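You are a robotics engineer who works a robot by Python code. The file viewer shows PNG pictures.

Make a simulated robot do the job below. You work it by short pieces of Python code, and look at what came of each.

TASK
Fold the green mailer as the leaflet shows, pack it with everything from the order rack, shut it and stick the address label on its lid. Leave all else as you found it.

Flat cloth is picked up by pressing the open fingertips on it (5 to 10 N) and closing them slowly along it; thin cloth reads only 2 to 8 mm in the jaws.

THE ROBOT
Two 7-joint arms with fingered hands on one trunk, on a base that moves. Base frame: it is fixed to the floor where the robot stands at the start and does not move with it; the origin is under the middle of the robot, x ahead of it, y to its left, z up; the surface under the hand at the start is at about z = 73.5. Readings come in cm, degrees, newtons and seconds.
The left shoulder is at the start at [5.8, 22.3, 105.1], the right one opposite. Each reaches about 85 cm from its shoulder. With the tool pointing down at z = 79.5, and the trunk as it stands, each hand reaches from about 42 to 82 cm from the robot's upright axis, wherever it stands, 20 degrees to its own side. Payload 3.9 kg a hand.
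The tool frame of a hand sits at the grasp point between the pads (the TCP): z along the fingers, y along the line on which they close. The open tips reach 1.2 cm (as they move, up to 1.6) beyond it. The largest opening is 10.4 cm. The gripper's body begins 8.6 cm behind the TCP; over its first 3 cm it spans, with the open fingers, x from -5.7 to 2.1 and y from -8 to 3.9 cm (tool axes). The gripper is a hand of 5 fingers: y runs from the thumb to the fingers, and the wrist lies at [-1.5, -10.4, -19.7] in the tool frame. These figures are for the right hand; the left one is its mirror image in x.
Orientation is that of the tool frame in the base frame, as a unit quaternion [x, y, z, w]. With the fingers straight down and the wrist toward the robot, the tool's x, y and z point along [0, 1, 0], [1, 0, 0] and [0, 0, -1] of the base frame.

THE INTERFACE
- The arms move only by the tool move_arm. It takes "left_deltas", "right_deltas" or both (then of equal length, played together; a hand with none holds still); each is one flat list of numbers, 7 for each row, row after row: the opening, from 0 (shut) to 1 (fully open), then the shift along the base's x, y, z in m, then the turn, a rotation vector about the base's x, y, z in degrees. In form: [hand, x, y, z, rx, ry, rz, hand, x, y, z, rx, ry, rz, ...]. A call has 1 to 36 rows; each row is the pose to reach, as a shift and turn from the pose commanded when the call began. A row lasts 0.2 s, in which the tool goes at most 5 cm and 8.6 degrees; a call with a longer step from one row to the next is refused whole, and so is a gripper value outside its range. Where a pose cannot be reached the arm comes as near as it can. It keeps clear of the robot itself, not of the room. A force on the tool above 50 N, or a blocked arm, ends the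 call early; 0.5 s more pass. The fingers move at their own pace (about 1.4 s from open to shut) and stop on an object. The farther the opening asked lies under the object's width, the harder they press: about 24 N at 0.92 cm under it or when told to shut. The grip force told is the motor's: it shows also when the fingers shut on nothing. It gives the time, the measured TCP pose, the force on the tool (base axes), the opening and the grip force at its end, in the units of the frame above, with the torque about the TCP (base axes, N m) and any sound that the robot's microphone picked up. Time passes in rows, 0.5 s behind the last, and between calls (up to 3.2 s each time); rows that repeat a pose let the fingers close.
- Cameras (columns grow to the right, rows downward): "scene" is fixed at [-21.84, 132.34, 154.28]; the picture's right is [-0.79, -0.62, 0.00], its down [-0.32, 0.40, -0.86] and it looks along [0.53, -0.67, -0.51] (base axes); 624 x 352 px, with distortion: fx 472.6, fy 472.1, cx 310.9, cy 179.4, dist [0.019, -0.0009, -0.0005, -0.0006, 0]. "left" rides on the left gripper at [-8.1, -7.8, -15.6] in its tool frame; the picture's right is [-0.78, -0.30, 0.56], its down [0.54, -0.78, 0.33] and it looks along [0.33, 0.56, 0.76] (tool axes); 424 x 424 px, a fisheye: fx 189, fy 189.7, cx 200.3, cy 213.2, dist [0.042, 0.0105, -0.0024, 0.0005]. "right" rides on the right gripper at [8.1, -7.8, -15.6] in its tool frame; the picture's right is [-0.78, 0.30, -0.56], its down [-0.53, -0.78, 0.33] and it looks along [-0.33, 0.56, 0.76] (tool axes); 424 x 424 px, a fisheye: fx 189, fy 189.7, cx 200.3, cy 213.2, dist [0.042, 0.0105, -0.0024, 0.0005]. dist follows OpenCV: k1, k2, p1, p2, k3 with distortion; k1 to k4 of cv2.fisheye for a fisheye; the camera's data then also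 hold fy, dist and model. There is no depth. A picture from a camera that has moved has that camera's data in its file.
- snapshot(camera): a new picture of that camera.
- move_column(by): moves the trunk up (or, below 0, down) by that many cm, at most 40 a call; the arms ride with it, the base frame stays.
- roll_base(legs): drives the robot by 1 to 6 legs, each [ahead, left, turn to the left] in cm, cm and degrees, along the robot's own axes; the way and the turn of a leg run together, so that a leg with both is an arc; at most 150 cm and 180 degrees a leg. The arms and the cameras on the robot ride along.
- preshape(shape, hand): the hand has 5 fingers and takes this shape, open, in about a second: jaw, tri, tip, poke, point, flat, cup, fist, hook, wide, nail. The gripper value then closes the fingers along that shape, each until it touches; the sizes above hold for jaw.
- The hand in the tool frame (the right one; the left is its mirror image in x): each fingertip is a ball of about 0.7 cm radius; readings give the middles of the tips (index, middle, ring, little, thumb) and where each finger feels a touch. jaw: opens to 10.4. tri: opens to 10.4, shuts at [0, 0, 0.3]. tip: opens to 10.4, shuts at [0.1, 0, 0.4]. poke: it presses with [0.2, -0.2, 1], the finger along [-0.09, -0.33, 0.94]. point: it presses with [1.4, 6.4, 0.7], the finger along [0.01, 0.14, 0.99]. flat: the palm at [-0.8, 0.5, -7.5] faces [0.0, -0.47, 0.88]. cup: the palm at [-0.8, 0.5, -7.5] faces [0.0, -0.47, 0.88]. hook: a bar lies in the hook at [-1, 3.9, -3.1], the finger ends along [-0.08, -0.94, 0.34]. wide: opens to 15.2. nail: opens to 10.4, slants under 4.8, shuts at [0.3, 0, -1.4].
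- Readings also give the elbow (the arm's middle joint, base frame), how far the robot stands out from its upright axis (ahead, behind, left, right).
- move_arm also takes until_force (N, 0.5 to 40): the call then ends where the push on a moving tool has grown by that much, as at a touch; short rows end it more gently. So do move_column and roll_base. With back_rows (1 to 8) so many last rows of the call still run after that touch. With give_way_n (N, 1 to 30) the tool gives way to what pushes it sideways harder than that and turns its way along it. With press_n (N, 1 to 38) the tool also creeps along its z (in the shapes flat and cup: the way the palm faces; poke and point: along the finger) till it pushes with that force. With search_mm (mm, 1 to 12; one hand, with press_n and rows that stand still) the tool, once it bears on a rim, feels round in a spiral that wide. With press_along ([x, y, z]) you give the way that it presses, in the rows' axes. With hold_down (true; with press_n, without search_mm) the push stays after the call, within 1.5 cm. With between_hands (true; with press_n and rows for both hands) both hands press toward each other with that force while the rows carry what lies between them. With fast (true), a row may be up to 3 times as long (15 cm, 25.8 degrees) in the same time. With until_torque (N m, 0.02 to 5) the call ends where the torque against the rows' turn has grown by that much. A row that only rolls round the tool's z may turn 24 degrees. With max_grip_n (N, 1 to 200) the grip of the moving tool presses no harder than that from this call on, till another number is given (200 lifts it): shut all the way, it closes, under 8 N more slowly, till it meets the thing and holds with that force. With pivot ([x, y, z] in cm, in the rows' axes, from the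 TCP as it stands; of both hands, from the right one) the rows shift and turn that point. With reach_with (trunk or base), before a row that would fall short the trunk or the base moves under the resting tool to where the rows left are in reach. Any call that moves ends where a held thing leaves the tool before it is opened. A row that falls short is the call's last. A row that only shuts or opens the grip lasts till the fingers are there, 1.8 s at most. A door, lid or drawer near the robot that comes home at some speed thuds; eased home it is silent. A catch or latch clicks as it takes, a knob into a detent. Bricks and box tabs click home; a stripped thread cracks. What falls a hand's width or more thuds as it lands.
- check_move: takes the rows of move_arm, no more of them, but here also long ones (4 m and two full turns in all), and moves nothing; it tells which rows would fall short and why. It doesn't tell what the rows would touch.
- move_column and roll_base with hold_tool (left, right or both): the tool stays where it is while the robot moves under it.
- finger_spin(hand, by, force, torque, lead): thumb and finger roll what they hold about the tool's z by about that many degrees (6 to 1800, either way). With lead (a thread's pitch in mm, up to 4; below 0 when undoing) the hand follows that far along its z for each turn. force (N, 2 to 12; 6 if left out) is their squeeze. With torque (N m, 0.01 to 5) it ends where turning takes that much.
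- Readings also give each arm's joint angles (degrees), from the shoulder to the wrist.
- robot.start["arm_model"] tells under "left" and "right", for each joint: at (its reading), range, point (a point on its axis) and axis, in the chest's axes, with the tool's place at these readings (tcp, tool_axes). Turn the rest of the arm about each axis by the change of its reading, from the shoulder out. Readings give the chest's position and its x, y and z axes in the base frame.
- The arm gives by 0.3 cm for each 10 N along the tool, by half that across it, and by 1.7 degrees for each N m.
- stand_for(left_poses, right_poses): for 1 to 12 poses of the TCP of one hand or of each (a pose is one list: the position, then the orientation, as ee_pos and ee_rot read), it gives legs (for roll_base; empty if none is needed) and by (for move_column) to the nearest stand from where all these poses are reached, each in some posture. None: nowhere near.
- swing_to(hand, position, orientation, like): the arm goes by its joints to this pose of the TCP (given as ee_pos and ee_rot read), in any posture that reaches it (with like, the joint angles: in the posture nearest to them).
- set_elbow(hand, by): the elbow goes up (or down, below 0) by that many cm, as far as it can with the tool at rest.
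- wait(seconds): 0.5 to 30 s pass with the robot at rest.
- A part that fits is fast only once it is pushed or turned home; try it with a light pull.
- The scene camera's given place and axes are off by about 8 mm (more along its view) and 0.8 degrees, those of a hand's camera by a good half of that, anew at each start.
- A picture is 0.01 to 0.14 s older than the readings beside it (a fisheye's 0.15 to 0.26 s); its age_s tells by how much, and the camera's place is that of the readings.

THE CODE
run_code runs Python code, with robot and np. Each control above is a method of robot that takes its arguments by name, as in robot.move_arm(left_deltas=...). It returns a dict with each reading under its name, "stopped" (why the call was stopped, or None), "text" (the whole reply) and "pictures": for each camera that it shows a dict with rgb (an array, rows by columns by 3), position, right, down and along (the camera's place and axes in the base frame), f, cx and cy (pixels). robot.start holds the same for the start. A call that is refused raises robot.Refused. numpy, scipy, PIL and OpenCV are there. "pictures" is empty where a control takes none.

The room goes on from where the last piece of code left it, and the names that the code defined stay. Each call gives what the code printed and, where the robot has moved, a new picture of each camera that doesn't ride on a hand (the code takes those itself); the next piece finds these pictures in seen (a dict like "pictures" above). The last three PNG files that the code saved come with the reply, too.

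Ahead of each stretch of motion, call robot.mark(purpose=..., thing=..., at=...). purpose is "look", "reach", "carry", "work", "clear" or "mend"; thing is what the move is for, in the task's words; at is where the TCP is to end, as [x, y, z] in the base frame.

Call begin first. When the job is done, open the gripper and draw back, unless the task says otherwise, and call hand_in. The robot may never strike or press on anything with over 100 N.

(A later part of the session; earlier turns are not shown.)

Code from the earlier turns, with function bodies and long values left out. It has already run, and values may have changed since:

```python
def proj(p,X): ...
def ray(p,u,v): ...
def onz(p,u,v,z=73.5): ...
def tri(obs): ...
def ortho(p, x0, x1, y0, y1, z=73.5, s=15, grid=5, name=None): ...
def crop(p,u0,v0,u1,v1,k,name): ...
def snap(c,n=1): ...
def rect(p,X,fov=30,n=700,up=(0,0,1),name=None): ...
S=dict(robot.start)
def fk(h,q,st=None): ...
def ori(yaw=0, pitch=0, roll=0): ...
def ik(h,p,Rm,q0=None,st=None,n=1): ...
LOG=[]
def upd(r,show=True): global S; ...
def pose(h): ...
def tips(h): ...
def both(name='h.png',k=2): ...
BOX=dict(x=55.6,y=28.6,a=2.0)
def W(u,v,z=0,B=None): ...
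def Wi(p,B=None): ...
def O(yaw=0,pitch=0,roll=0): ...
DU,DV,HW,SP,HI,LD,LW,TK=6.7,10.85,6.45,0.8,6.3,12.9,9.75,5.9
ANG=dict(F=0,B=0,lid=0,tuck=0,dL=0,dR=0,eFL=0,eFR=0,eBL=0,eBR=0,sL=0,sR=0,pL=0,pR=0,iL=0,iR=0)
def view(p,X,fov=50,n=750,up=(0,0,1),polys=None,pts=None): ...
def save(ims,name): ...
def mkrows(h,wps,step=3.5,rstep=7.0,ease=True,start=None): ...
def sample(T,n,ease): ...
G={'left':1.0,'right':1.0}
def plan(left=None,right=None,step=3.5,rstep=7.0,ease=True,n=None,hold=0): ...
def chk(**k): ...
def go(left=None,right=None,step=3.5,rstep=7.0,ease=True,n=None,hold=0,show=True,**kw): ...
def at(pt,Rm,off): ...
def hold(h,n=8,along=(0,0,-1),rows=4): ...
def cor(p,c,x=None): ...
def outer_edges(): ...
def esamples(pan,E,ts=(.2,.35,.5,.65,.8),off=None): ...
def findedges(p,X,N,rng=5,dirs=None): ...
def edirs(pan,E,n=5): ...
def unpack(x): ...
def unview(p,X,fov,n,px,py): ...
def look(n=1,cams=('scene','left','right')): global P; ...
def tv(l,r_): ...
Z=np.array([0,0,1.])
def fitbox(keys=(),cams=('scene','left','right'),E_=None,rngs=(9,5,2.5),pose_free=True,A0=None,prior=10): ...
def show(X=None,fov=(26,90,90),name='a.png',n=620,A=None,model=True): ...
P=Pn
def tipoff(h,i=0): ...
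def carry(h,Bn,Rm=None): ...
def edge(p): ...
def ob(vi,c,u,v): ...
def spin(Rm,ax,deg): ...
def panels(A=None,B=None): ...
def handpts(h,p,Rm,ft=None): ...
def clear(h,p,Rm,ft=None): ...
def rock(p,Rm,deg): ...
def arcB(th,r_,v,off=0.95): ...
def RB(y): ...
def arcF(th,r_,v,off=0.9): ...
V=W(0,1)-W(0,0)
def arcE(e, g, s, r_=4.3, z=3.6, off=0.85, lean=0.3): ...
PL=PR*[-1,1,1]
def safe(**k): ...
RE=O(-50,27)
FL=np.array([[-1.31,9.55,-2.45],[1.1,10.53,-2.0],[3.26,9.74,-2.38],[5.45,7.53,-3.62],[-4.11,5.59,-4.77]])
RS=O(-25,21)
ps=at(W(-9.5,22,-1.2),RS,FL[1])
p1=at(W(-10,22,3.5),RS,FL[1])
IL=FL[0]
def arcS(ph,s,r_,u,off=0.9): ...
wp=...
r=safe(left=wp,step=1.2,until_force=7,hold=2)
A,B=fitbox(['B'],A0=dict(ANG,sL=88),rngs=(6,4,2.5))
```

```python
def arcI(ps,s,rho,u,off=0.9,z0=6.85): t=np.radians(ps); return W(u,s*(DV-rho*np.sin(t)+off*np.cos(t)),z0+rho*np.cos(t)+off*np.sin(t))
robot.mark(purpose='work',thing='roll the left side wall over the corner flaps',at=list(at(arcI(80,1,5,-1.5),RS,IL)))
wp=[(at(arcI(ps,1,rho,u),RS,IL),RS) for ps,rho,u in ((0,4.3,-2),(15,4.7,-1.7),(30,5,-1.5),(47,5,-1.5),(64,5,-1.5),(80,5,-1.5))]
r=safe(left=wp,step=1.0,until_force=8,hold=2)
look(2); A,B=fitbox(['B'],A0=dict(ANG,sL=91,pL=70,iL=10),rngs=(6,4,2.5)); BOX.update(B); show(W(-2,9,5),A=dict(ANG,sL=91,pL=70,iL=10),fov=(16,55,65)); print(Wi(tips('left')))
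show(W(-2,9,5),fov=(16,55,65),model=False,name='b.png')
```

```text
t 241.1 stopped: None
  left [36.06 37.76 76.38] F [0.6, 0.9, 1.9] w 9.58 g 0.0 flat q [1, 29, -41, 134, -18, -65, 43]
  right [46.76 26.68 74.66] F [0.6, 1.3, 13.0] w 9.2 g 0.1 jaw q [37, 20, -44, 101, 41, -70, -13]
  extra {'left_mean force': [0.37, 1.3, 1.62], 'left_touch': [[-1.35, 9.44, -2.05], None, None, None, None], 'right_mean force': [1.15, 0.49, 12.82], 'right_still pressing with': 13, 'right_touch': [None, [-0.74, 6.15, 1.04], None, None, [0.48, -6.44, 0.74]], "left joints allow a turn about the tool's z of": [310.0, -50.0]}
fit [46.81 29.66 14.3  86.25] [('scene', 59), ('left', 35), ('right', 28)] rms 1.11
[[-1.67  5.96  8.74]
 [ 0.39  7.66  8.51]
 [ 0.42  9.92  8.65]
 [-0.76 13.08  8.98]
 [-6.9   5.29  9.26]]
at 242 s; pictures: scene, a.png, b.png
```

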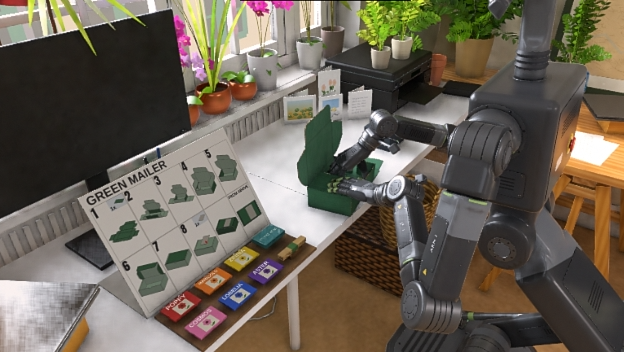

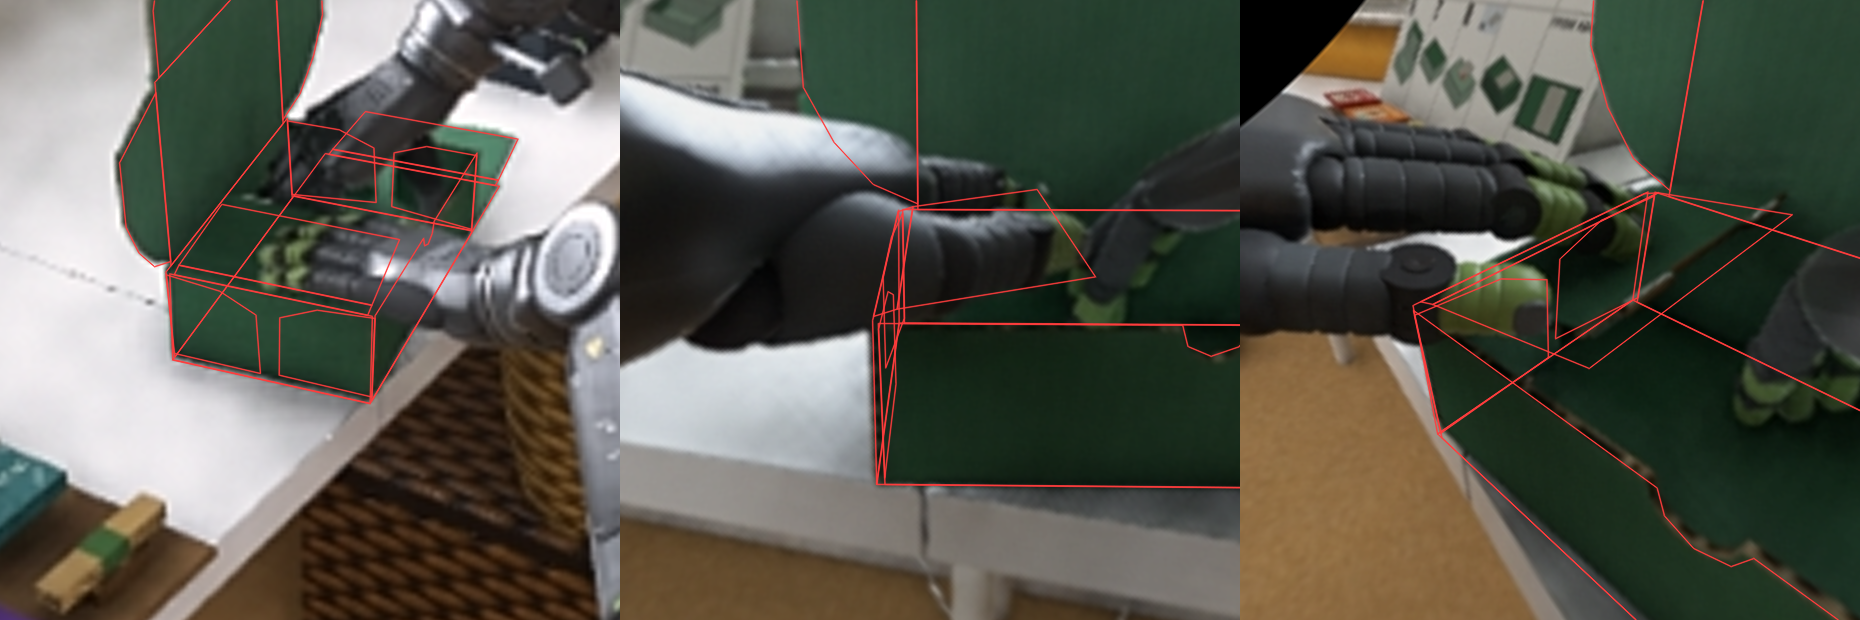

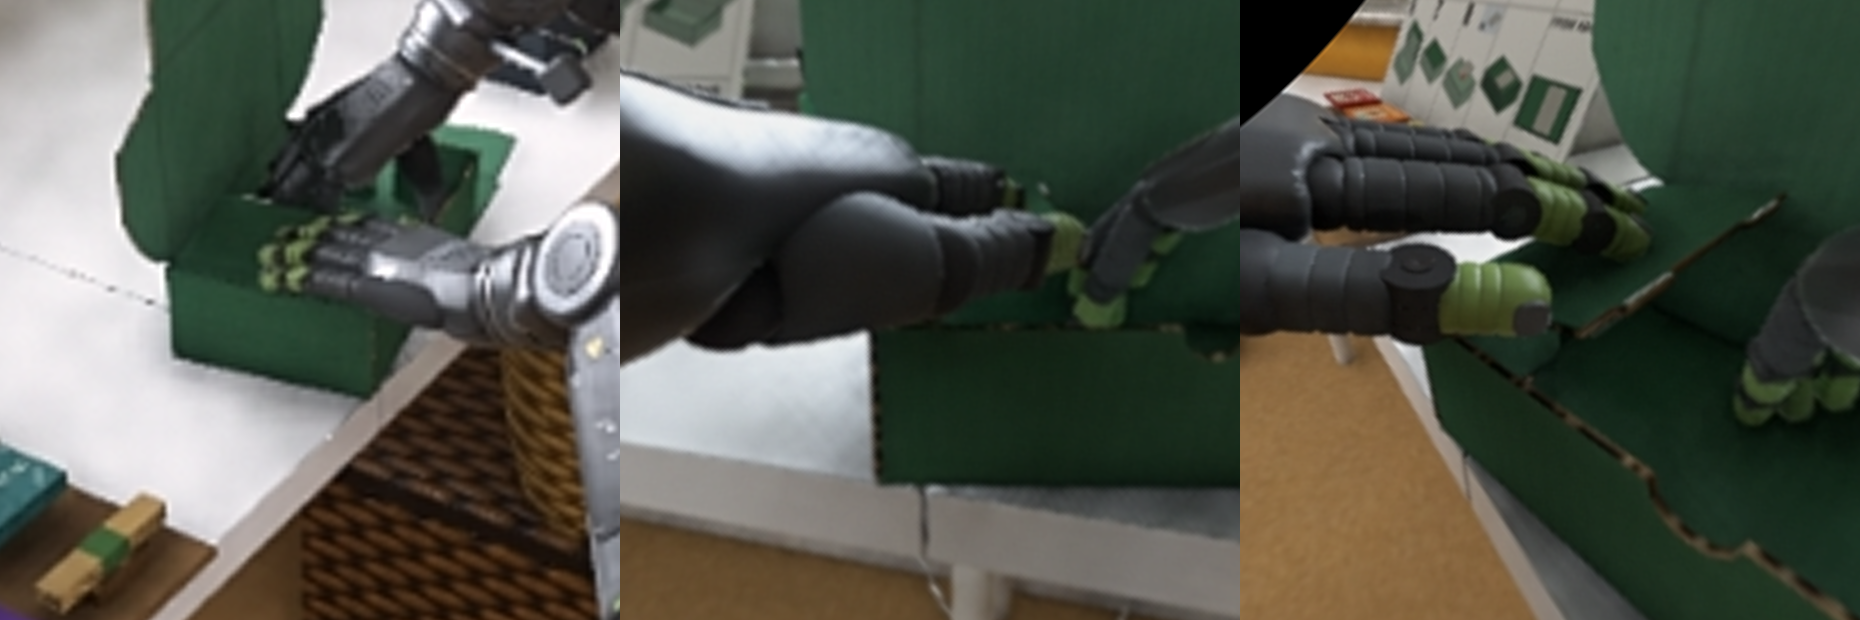

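```python
def pinch(F,T,s,u=-1.0):
    # F,T: (|v|,z) of the finger tips' and the thumb tip's middles; hand heads toward the box
    F=np.array(F,float);T=np.array(T,float); d=F-T; L=np.linalg.norm(d); pit=np.degrees(np.arctan2(d[1],-d[0]))
    Rm=O(-90*s,pit); m=(F+T)/2; p=W(u,s*m[0],m[1])-Rm[:,2]*0.33
    return p,Rm,float(np.interp(L,[1.5,2.6,7.85,11.8],[0,0.125,0.65,1]))
robot.mark(purpose='reach',thing='left side wall, to pinch it shut',at=list(pinch((17,11),(22.7,6.2),1)[0]))
pp=pinch((19.5,11.5),(25.3,6.8),1)
wp=[(at(W(-2,9,11.5),RS,IL),RS),(at(W(-3,15,12),RS,IL),RS),(at(W(-2,20,12.5),O(-40,22),IL),O(-40,22)),(W(-4,27,9),O(-65,30)),(pp[0]+V*3,pp[1])]
print([clear('left',*w) for w in wp])
r=safe(left=wp,step=3,show=False)
if r:
    upd(robot.preshape(shape='jaw',hand='left')); G['left']=1.0
    look(2); show(W(-2,12,5),fov=(18,65,75),A=dict(ANG,sL=60,pL=30,iL=5))
```

```text
[{}, {}, {}, {}, {}]
NOT RUN: left hand would fall short: row 4 (row 4: joint 4 at its end (1 is at the shoulder); short by 2.6 cm and 0.0 degrees; another posture of the arm reaches the last pose; with reach_with the robot looks for a place from which the rows are in reach)
left fingertips at the last pose, as now bent (base frame): [[40.3, 48.3, 90.7], [42.8, 47.8, 91.0], [44.6, 49.3, 90.8], [46.2, 52.2, 90.5], [36.4, 52.0, 90.0]]
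at 242 s; pictures: scene
```

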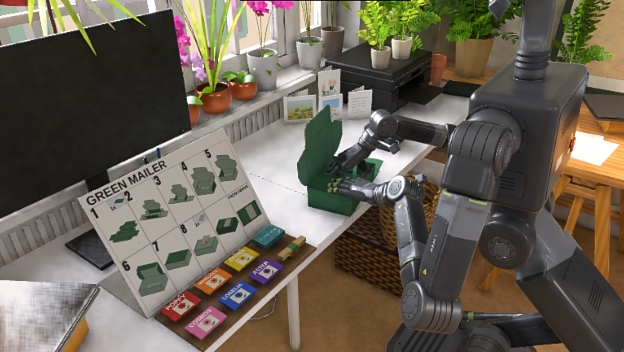

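```python
wp=[(at(W(-1.5,9,11.3),O(-38,21),IL),O(-38,21)),(at(W(-1.5,14.5,12),O(-55,23),IL),O(-55,23)),(at(W(-1.8,18.5,13.5),O(-73,28),IL),O(-73,28)),(pp[0]+V*2,pp[1])]
r=safe(left=wp,step=3,show=False)
if r:
    upd(robot.preshape(shape='jaw',hand='left')); G['left']=1.0
    look(2); show(W(-2,12,5),fov=(18,65,75),A=dict(ANG,sL=60,pL=30,iL=5)); print(Wi(tips('left')),clear('left',*pose('left')))
```

```text
t 249.2 stopped: None
  left [40.   53.34 82.91] F [0.4, -0.1, 0.5] w 9.73 g 0.0 jaw q [13, 50, -7, 93, 124, -72, -81]
  right [46.6  26.58 74.79] F [-1.9, -2.0, 14.2] w 9.13 g 0.2 jaw q [37, 21, -44, 101, 41, -70, -13]
  extra {'right_still pressing with': 13, 'right_touch': [None, [-0.8, 6.18, 1.11], None, None, [0.45, -6.28, 0.8]]}
[[-1.35 19.85 12.98]
 [ 0.35 19.43 13.06]
 [ 2.08 19.76 13.41]
 [ 3.6  21.26 14.81]
 [-1.46 28.67  5.85]] {'table': (5.0, 't1'), 'rack': (1.5, 't1')}
at 250 s; pictures: scene, a.png
```

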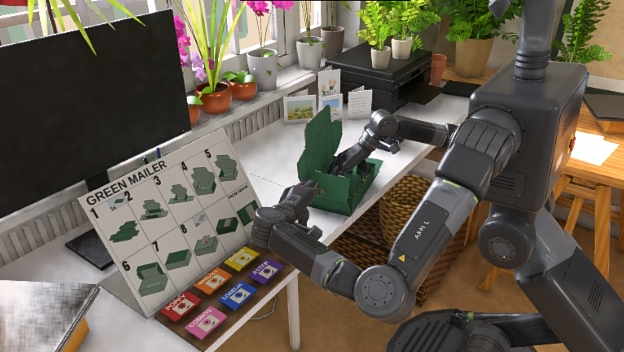

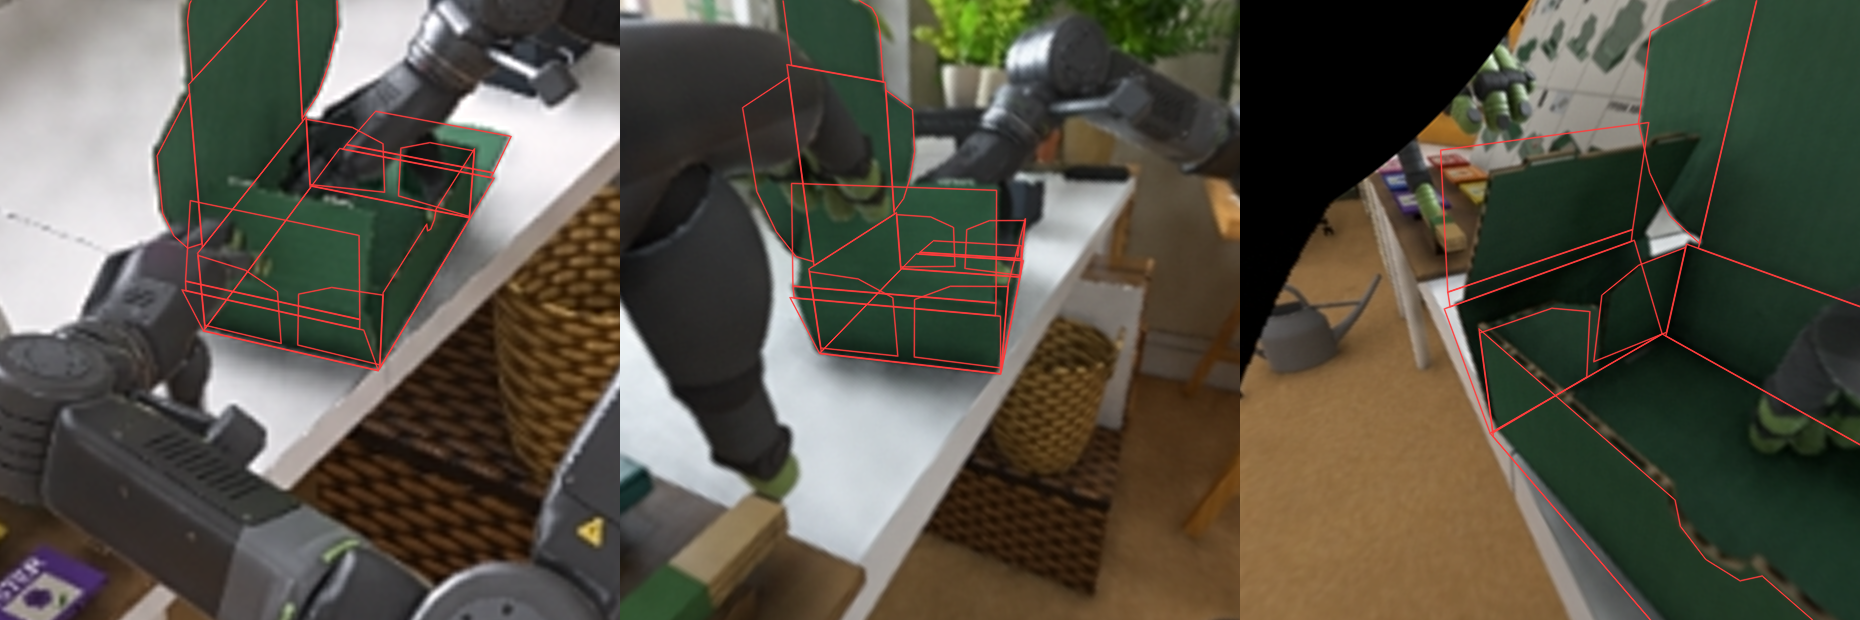

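```python
def Fpos(ps,rho=4.45):
    t=np.radians(ps); k=np.clip((ps-45)/90,0,1); h=np.array([10.6-0.55*k,7.0-0.35*k])
    return h+np.array([-rho*np.sin(t)+0.85*np.cos(t),rho*np.cos(t)+0.85*np.sin(t)])
def rollwps(s,u=-1.0):
    a=[pinch((14.5,12),(20.2,7.3),s,u),pinch((11.7,10.9),(17.5,6.1),s,u),pinch((9.2,10.5),(15,5.7),s,u),pinch(Fpos(60),(12.9,5.1),s,u),pinch(Fpos(75),(12.1,4.0),s,u)]
    b=[pinch(Fpos(ps),(11.8,zt),s,u) for ps,zt in ((90,3.1),(105,2.7),(120,2.5),(135,2.4))]
    return a,b
a,b=rollwps(1)
for w in a+b: print(Wi(w[0]),round(np.degrees(np.arcsin(w[1][2,1])),1),round(w[2],2))
robot.mark(purpose='work',thing='roll the left side wall down and pinch its tabs into the slots',at=list(b[-1][0]))
r=safe(left=a[:1],step=2.5,show=False)
if r: r=safe(left=a[1:]+b,step=0.9,rstep=3.5,until_force=10,hold=2,max_grip_n=12)
look(2); show(W(-1,9,4),fov=(14,55,60),model=False); print(Wi(tips('left')))
```

```text
[-1.   17.56  9.9 ] 39.5 0.6
[-1.   14.81  8.75] 39.6 0.62
[-1.   12.31  8.35] 39.6 0.62
[-1.   10.2   7.76] 39.5 0.62
[-1.    9.43  6.68] 40.1 0.62
[-1.    9.04  5.65] 37.7 0.61
[-1.    8.93  4.85] 31.5 0.58
[-1.    8.97  4.16] 24.6 0.52
[-1.    9.15  3.57] 17.2 0.44
t 258.0 stopped: None
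  left [43.54 38.4  77.29] F [0.4, -0.1, 1.6] w 4.31 g 1.3 jaw q [33, 38, -37, 100, 85, -60, -49]
  right [46.62 26.59 74.64] F [-1.0, 0.7, 13.3] w 9.22 g 0.0 jaw q [37, 20, -44, 101, 41, -70, -13]
  extra {'left_mean force': [-0.03, -0.33, 3.05], 'left_touch': [[-0.57, 2.39, 0.75], [1.06, 2.55, 0.74], [2.82, 2.27, 0.44], None, None], 'right_mean force': [-0.38, 0.54, 13.35], 'right_still pressing with': 13, 'right_touch': [None, [-0.68, 6.25, 1.09], None, None, [0.41, -6.38, 0.8]], "left joints allow a turn about the tool's z of": [150.0, -140.0]}
[[-1.61  6.38  4.36]
 [ 0.14  6.28  4.4 ]
 [ 1.81  6.76  4.64]
 [ 3.31  7.26  5.76]
 [-0.99 11.88  2.67]]
at 259 s; pictures: scene, a.png
```

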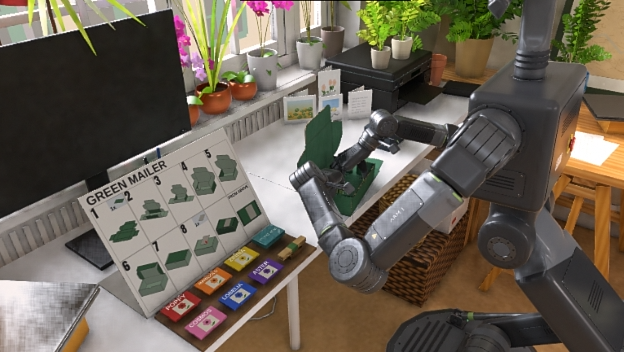

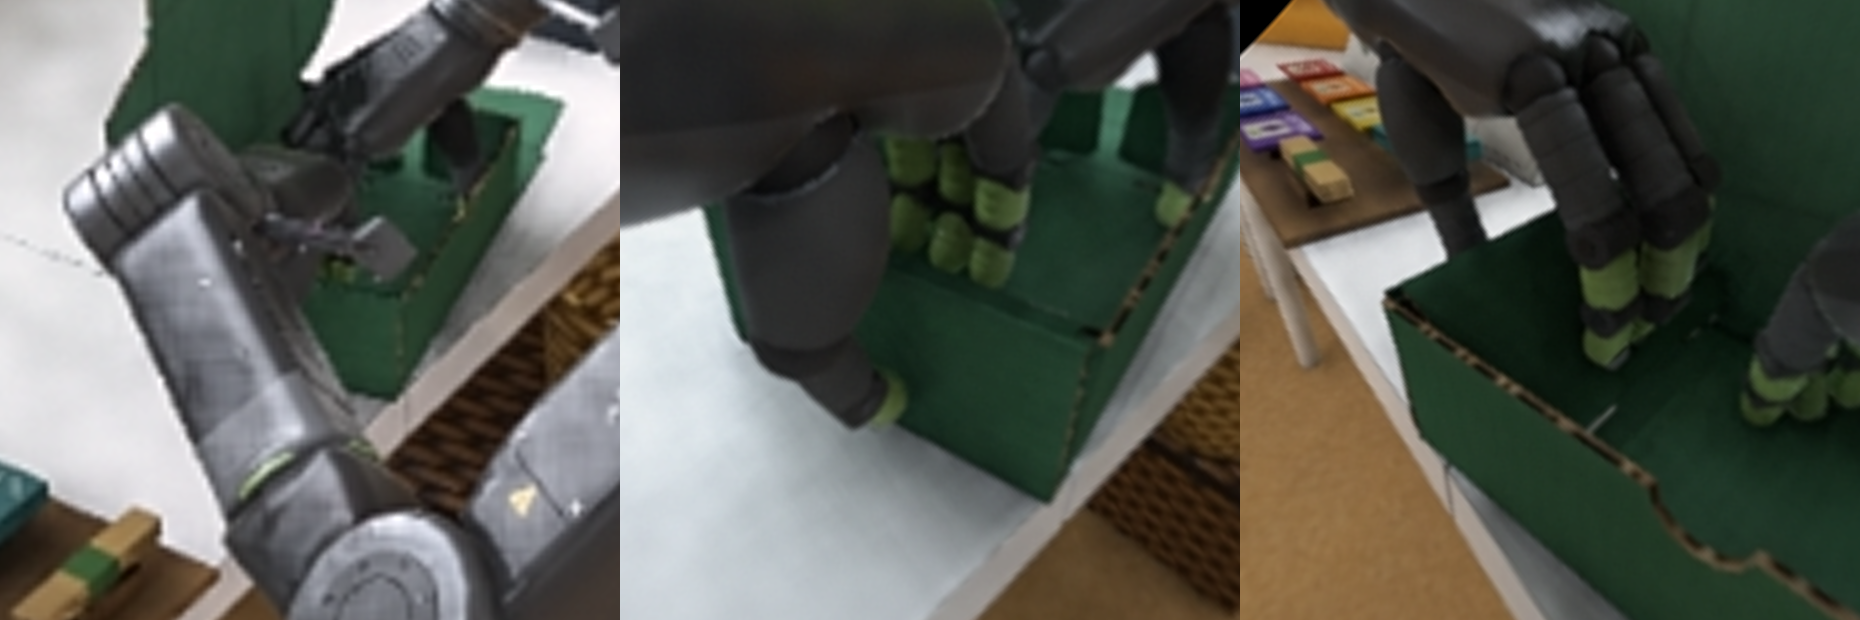

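```python
def homewps(s,u=-1.0):
    c=[pinch(Fpos(ps),(11.8,zt),s,u) for ps,zt in ((148,2.4),(160,2.3),(170,2.3),(180,2.25))]
    c.append((c[-1][0],c[-1][1],0.03)); return c
c=homewps(1)
for w in c: print(Wi(w[0]),round(np.degrees(np.arcsin(w[1][2,1])),1),round(w[2],2))
r=safe(left=c,step=0.6,rstep=2.5,until_force=12,hold=3,max_grip_n=14)
print([l for l in r['text'].split('\n') if 'sound' in l or 'click' in l or 'heard' in l])
look(2); show(W(-1,9,4),fov=(14,55,60),model=False); print(Wi(tips('left')))
```

```text
[-1.    9.45  3.19] 10.9 0.36
[-1.    9.8   2.86] 6.4 0.27
[-1.   10.13  2.69] 2.0 0.2
[-1.   10.49  2.55] -1.1 0.13
[-1.   10.49  2.55] -1.1 0.03
t 264.1 stopped: None
  left [43.36 39.34 76.14] F [2.2, -6.4, 2.9] w 2.59 g 14.1 jaw q [42, 36, -46, 101, 72, -71, -35]
  right [46.61 26.58 74.63] F [-0.1, 2.4, 12.9] w 9.17 g 0.3 jaw q [37, 20, -44, 101, 40, -71, -13]
  extra {'left_mean force': [1.97, -5.88, 4.52], 'left_touch': [[-0.56, 1.65, 0.54], [1.13, 1.56, 0.56], [2.79, 1.42, 0.28], None, [0.03, -0.89, 0.11]], 'right_mean force': [-0.99, 1.47, 13.85], 'right_still pressing with': 13, 'right_touch': [None, [-0.72, 6.21, 1.14], None, None, [0.51, -6.3, 0.81]], "left joints allow a turn about the tool's z of": [160.0, -130.0]}
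[]
[[-1.44  8.21  2.24]
 [ 0.11  8.09  2.25]
 [ 1.89  8.22  2.57]
 [ 3.31  8.4   3.81]
 [-0.93 11.71  2.46]]
at 265 s; pictures: scene, a.png
```

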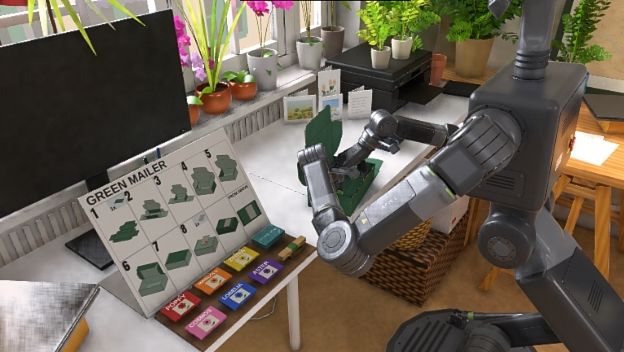

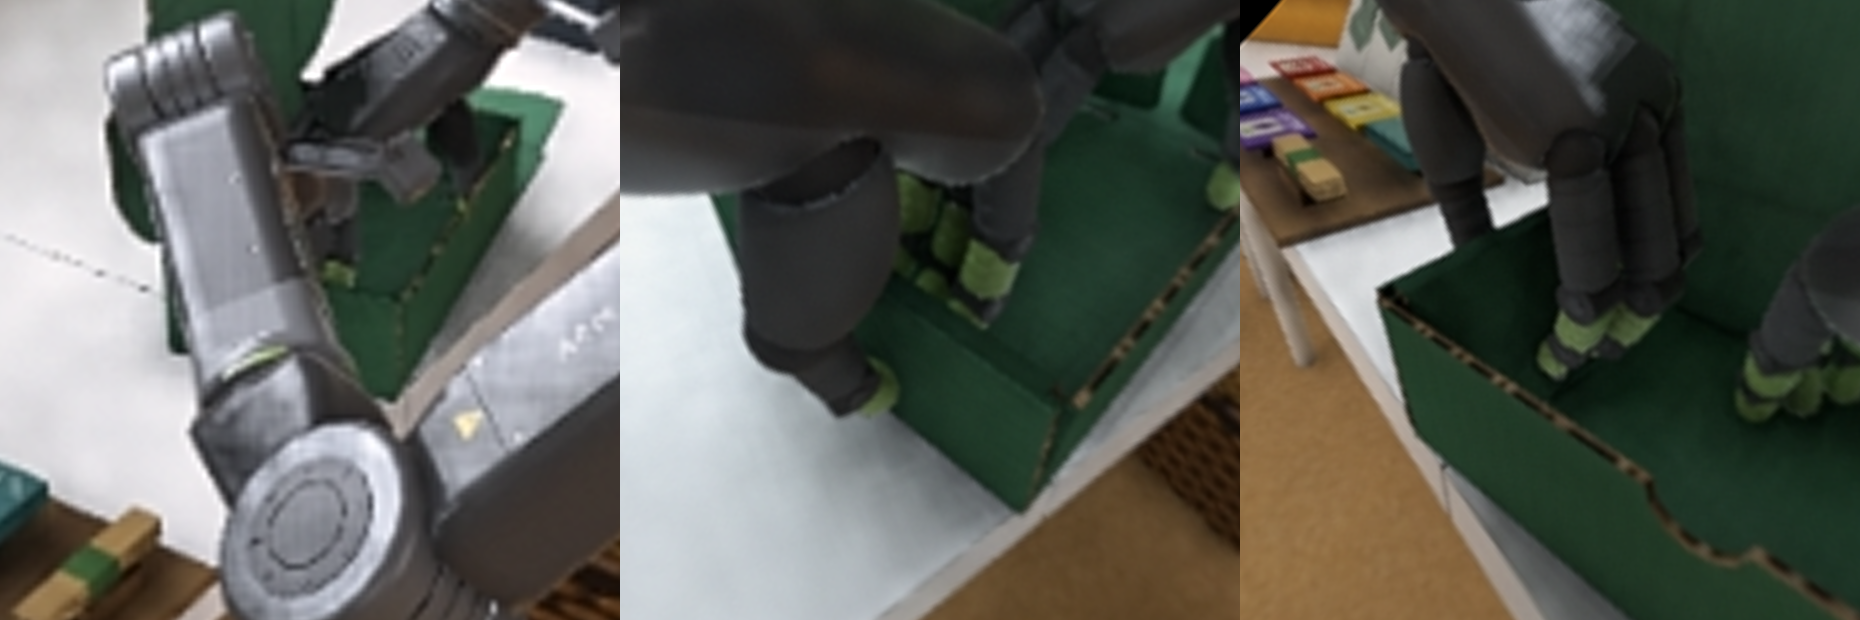

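```python
def grip(h,g,n=None,rows=4,show_=True):
    kw={'max_grip_n':n} if n else {}
    r=robot.move_arm(**{h+'_deltas':[g,0,0,0,0,0,0]*rows},**kw); G[h]=g; upd(r,show_); LOG.append(r['text']); return r
r=grip('left',0.0,24)
print([l for l in r['text'].split('\n') if 'sound' in l or 'click' in l or 'heard' in l]); print(Wi(tips('left')))
look(2); show(W(-1,9,4),fov=(14,45,45),model=False)
```

```text
t 268.4 stopped: None
  left [43.37 39.26 76.17] F [1.7, -3.4, 5.6] w 2.17 g 24.3 jaw q [42, 36, -46, 101, 72, -71, -35]
  right [46.6  26.6  74.65] F [-0.7, 1.2, 13.6] w 9.22 g 0.1 jaw q [37, 20, -44, 101, 41, -70, -13]
  extra {'left_mean force': [1.15, -4.0, 5.64], 'left_touch': [[-0.66, 1.22, 0.41], [1.09, 1.4, 0.29], [2.75, 1.22, 0.07], None, [0.02, -0.79, 0.08]], 'right_mean force': [-0.6, 1.16, 13.27], 'right_still pressing with': 13, 'right_touch': [None, [-0.76, 6.2, 1.16], None, None, [0.41, -6.39, 0.76]], "left joints allow a turn about the tool's z of": [160.0, -130.0]}
[]
[[-1.51  8.45  2.36]
 [ 0.12  8.33  2.35]
 [ 1.78  8.33  2.73]
 [ 3.29  8.52  3.84]
 [-0.88 11.51  2.53]]
at 270 s; pictures: scene, a.png
```

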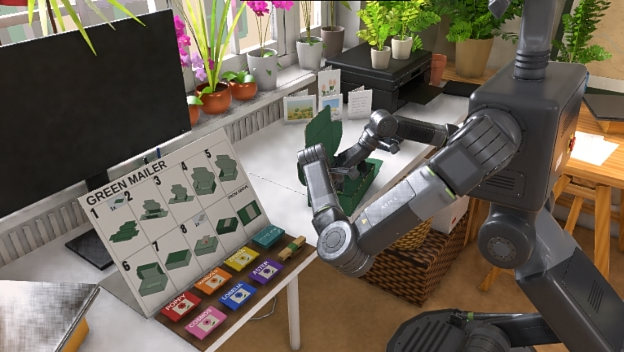

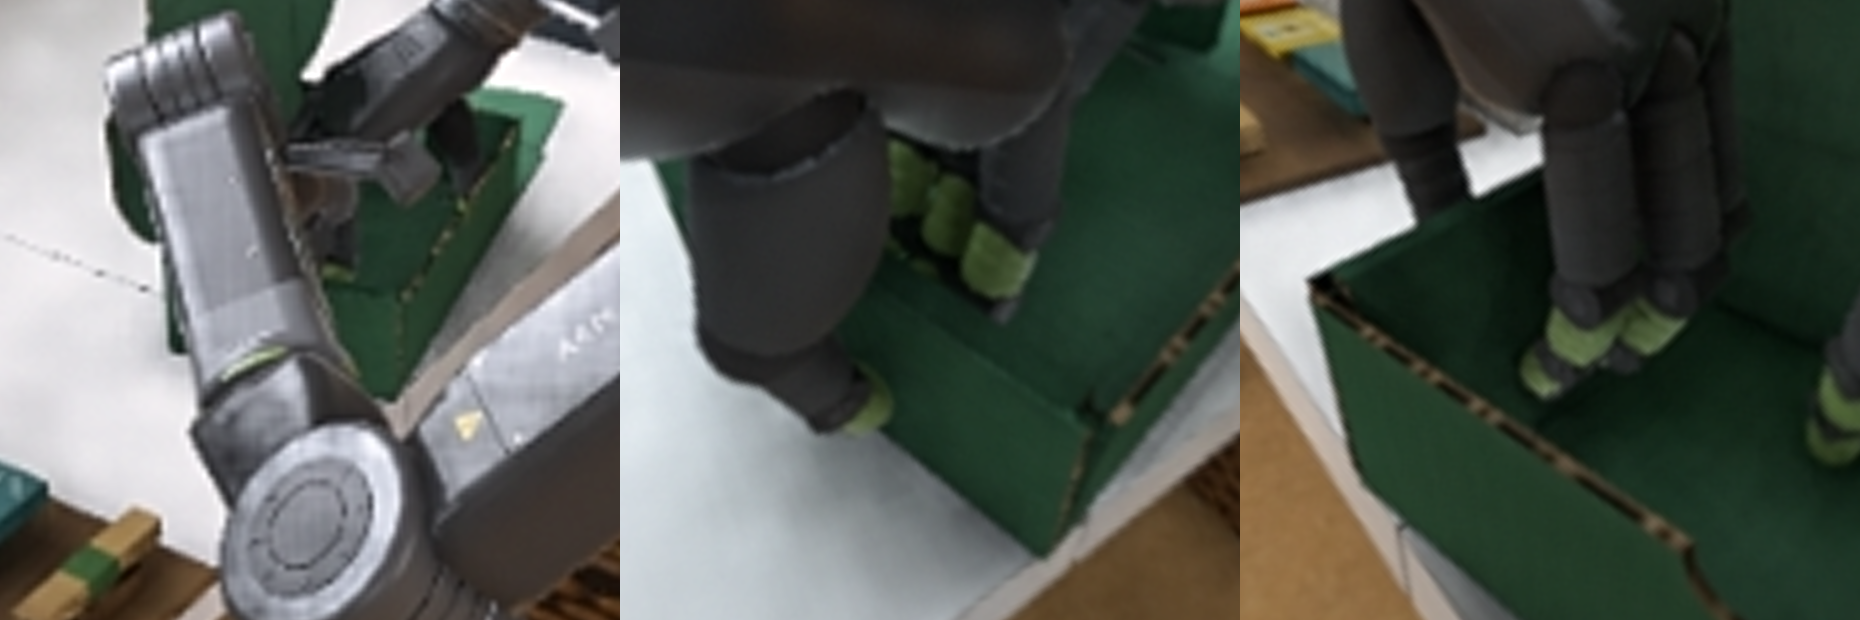

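```python
p0,Rm=pose('left')
r=go(left=[(p0+Z*0.55,Rm,0.0)],n=4,ease=False,hold=3)
print([l for l in r['text'].split('\n') if 'sound' in l or 'click' in l or 'heard' in l]); print(Wi(tips('left')))
look(3); save([view(P['left'],W(-5.5,10,5.5),25),view(P['right'],W(-3,9,4),35)],'a.png')
```

```text
t 273.1 stopped: None
  left [43.27 39.6  76.26] F [-0.5, 2.2, 0.2] w 0.8 g 23.7 jaw q [43, 37, -46, 101, 72, -72, -34]
  right [46.64 26.61 74.64] F [-2.5, -0.7, 13.6] w 9.25 g 0.0 jaw q [37, 20, -44, 101, 41, -70, -13]
  extra {'left_mean force': [-1.08, 2.44, -0.03], 'left_touch': [[-0.62, 0.55, 0.25], [1.08, 0.54, 0.37], None, [4.33, 0.51, -1.23], [-0.05, -0.47, 0.15]], 'right_mean force': [-1.13, -0.04, 13.32], 'right_still pressing with': 13, 'right_touch': [None, [-0.69, 6.09, 1.12], None, None, [0.29, -6.48, 0.78]], "left joints allow a turn about the tool's z of": [160.0, -130.0]}
[]
[[-1.53  9.49  2.45]
 [ 0.07  9.55  2.47]
 [ 1.72  9.33  2.8 ]
 [ 3.34  9.5   3.89]
 [-0.96 11.5   2.55]]
at 275 s; pictures: scene, a.png
```

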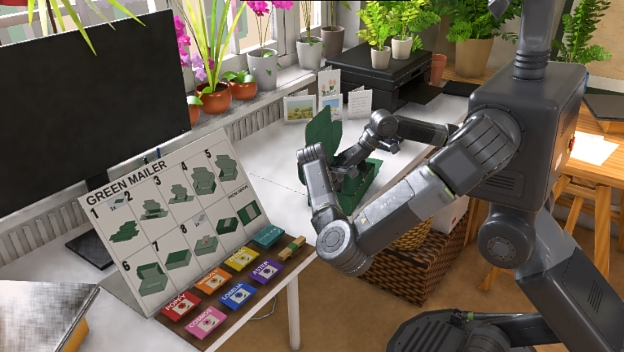

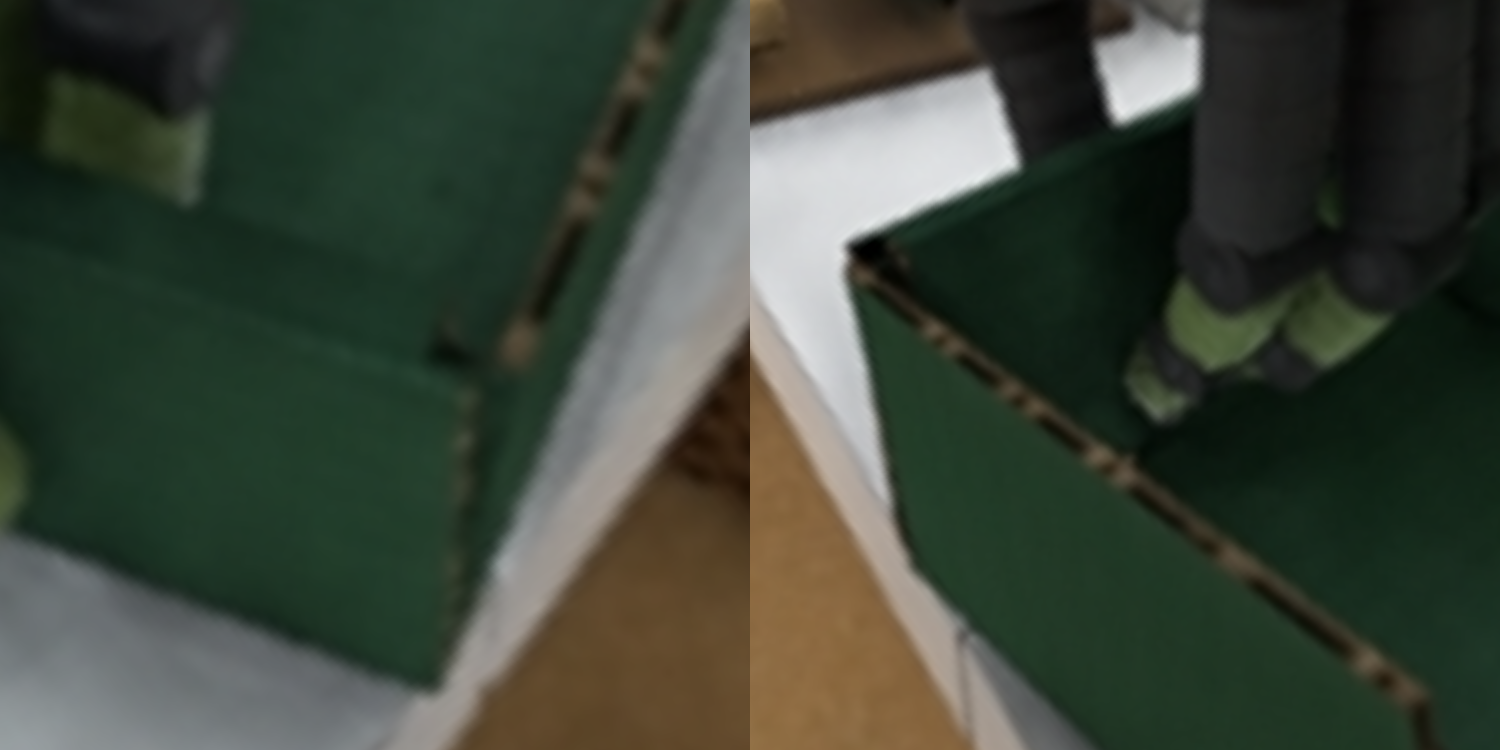

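```python
print(r['text'][-700:])
p0,Rm=pose('left')
r=go(left=[(p0-Z*0.6,Rm,0.0)],n=4,ease=False,hold=2,until_force=12)
print([l for l in r['text'].split('\n') if 'sound' in l or 'click' in l or 'heard' in l]); print(Wi(tips('left')))
look(3); save([view(P['left'],W(-5.5,10,5.5),25),view(P['right'],W(-3,9,4),35)],'a.png')
```

```text
ht_ft_torque: [0.05, -0.06, -0.05]
right_width: 9.25
right_grasp_force: 0.0
right_shape: jaw
right_fingertips: [[0.64, 5.87, 0.39], [-1.18, 5.78, 0.37], [-2.68, 5.77, -0.06], [-4.2, 5.46, -1.8], [-0.01, -5.81, 0.08]]
right_touch: [-, [-0.69, 6.09, 1.12], -, -, [0.29, -6.48, 0.78]]
right_joint angles: [36.7, 20.5, -44.1, 101.2, 40.7, -70.4, -13.1]
right_elbow: [21.42, -4.16, 86.21]
left joints allow a turn about the tool's z of: [160.0, -130.0]
trunk travel left (down, up): [-23.7, 15.5]
robot x, y, heading: [-0.93, 27.5, 1.7]
stands out: [54.4, 40.0, 48.7, 39.8]
chest position: [-1.09, 27.54, 112.2]
chest axes: [[0.9957, 0.0315, -0.0866], [-0.0317, 0.9995, -0.0009], [0.0866, 0.0037, 0.9962]]
t 278.2 stopped: None
  left [43.36 39.63 76.05] F [-1.3, 1.0, 6.9] w 0.76 g 23.9 jaw q [43, 36, -46, 101, 72, -72, -35]
  right [46.68 26.55 74.83] F [0.3, 1.1, 12.8] w 9.19 g 0.1 jaw q [37, 20, -44, 101, 41, -70, -13]
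  extra {'left_mean force': [-0.93, 1.66, 5.65], 'left_touch': [[-0.54, 0.45, 0.28], [1.09, 0.5, 0.19], [2.73, 0.63, -0.16], [4.37, 0.42, -1.28], [0.05, -0.53, 0.21]], 'right_mean force': [-0.02, -1.28, 12.63], 'right_still pressing with': 13, 'right_touch': [None, [-0.77, 6.16, 1.18], None, None, [0.39, -6.25, 0.82]], "left joints allow a turn about the tool's z of": [160.0, -130.0]}
[]
[[-1.53  9.62  2.2 ]
 [ 0.17  9.45  2.34]
 [ 1.79  9.52  2.64]
 [ 3.58  9.55  3.71]
 [-0.86 11.51  2.33]]
at 280 s; pictures: scene, a.png
```

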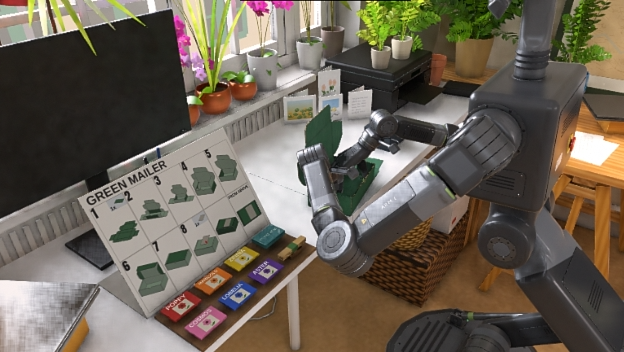

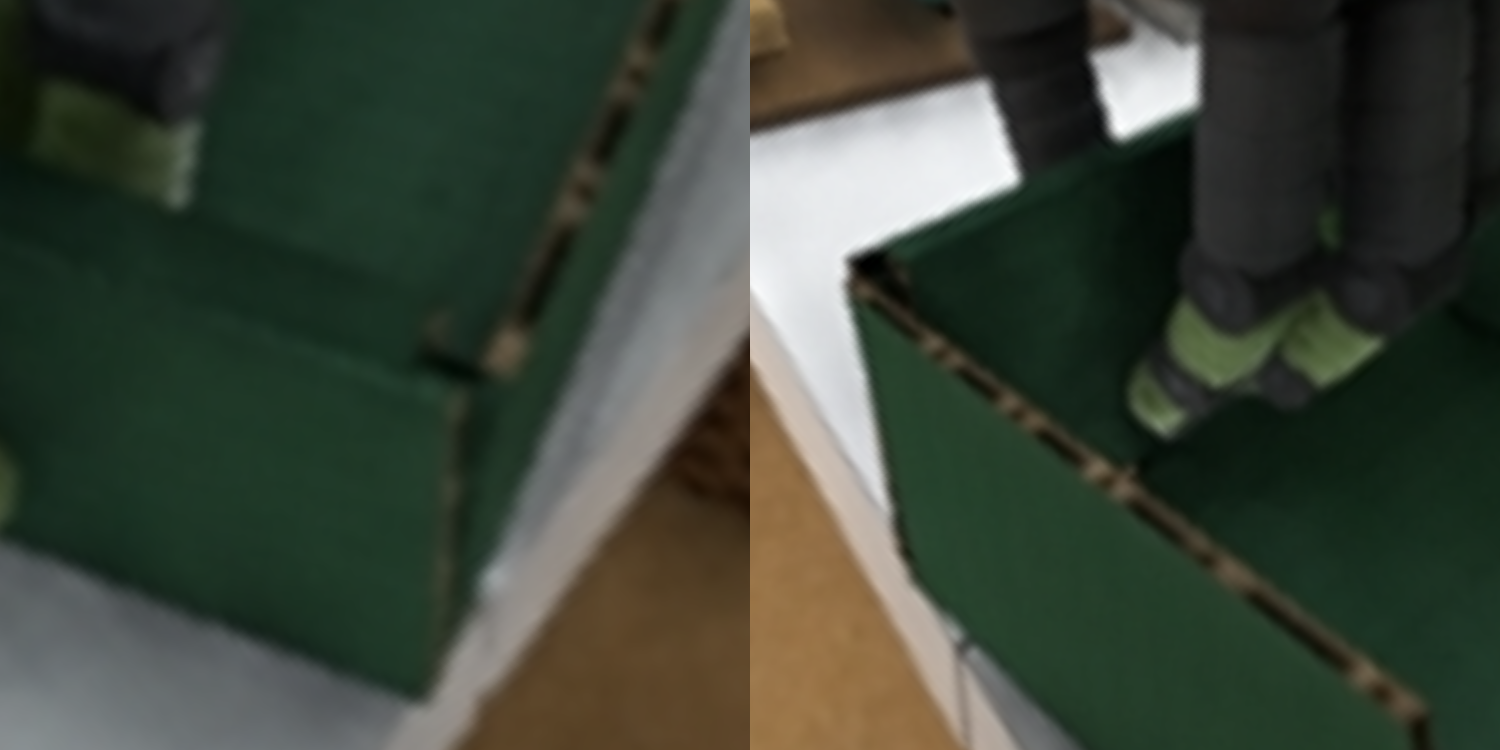

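```python
p0,Rm=pose('left')
r=go(left=[(p0+Z*0.1,Rm,0.12),(p0+Z*0.3,Rm,0.4)],n=4,ease=False,hold=2)
print([l for l in r['text'].split('\n') if 'sound' in l or 'click' in l or 'heard' in l]); print(Wi(tips('left')))
ANG.update(sL=90,pL=90,iL=91)
look(3); save([view(P['left'],W(-3,10,4),45),view(P['right'],W(-1,9,4),45)],'a.png'); show(W(-1,9,4),fov=(14,55,55),name='b.png')
```

```text
t 290.6 stopped: None
  left [43.33 39.55 76.2 ] F [0.1, 0.0, 0.0] w 3.91 g 0.1 jaw q [43, 37, -46, 101, 72, -72, -34]
  right [46.73 26.55 74.82] F [1.3, -0.4, 12.2] w 9.17 g 0.1 jaw q [37, 20, -44, 101, 41, -70, -13]
  extra {'left_mean force': [0.19, 0.01, 0.04], 'right_mean force': [0.74, -0.77, 12.8], 'right_still pressing with': 13, 'right_touch': [None, [-0.64, 6.19, 1.13], None, None, [0.42, -6.3, 0.71]], "left joints allow a turn about the tool's z of": [160.0, -130.0], 'heard': 'click, click'}
['heard: click, click']
[[-1.54  7.61  2.25]
 [ 0.15  7.64  2.2 ]
 [ 1.63  7.5   2.65]
 [ 3.27  7.4   3.9 ]
 [-0.76 13.31  2.45]]
at 292 s; pictures: scene, a.png, b.png
```

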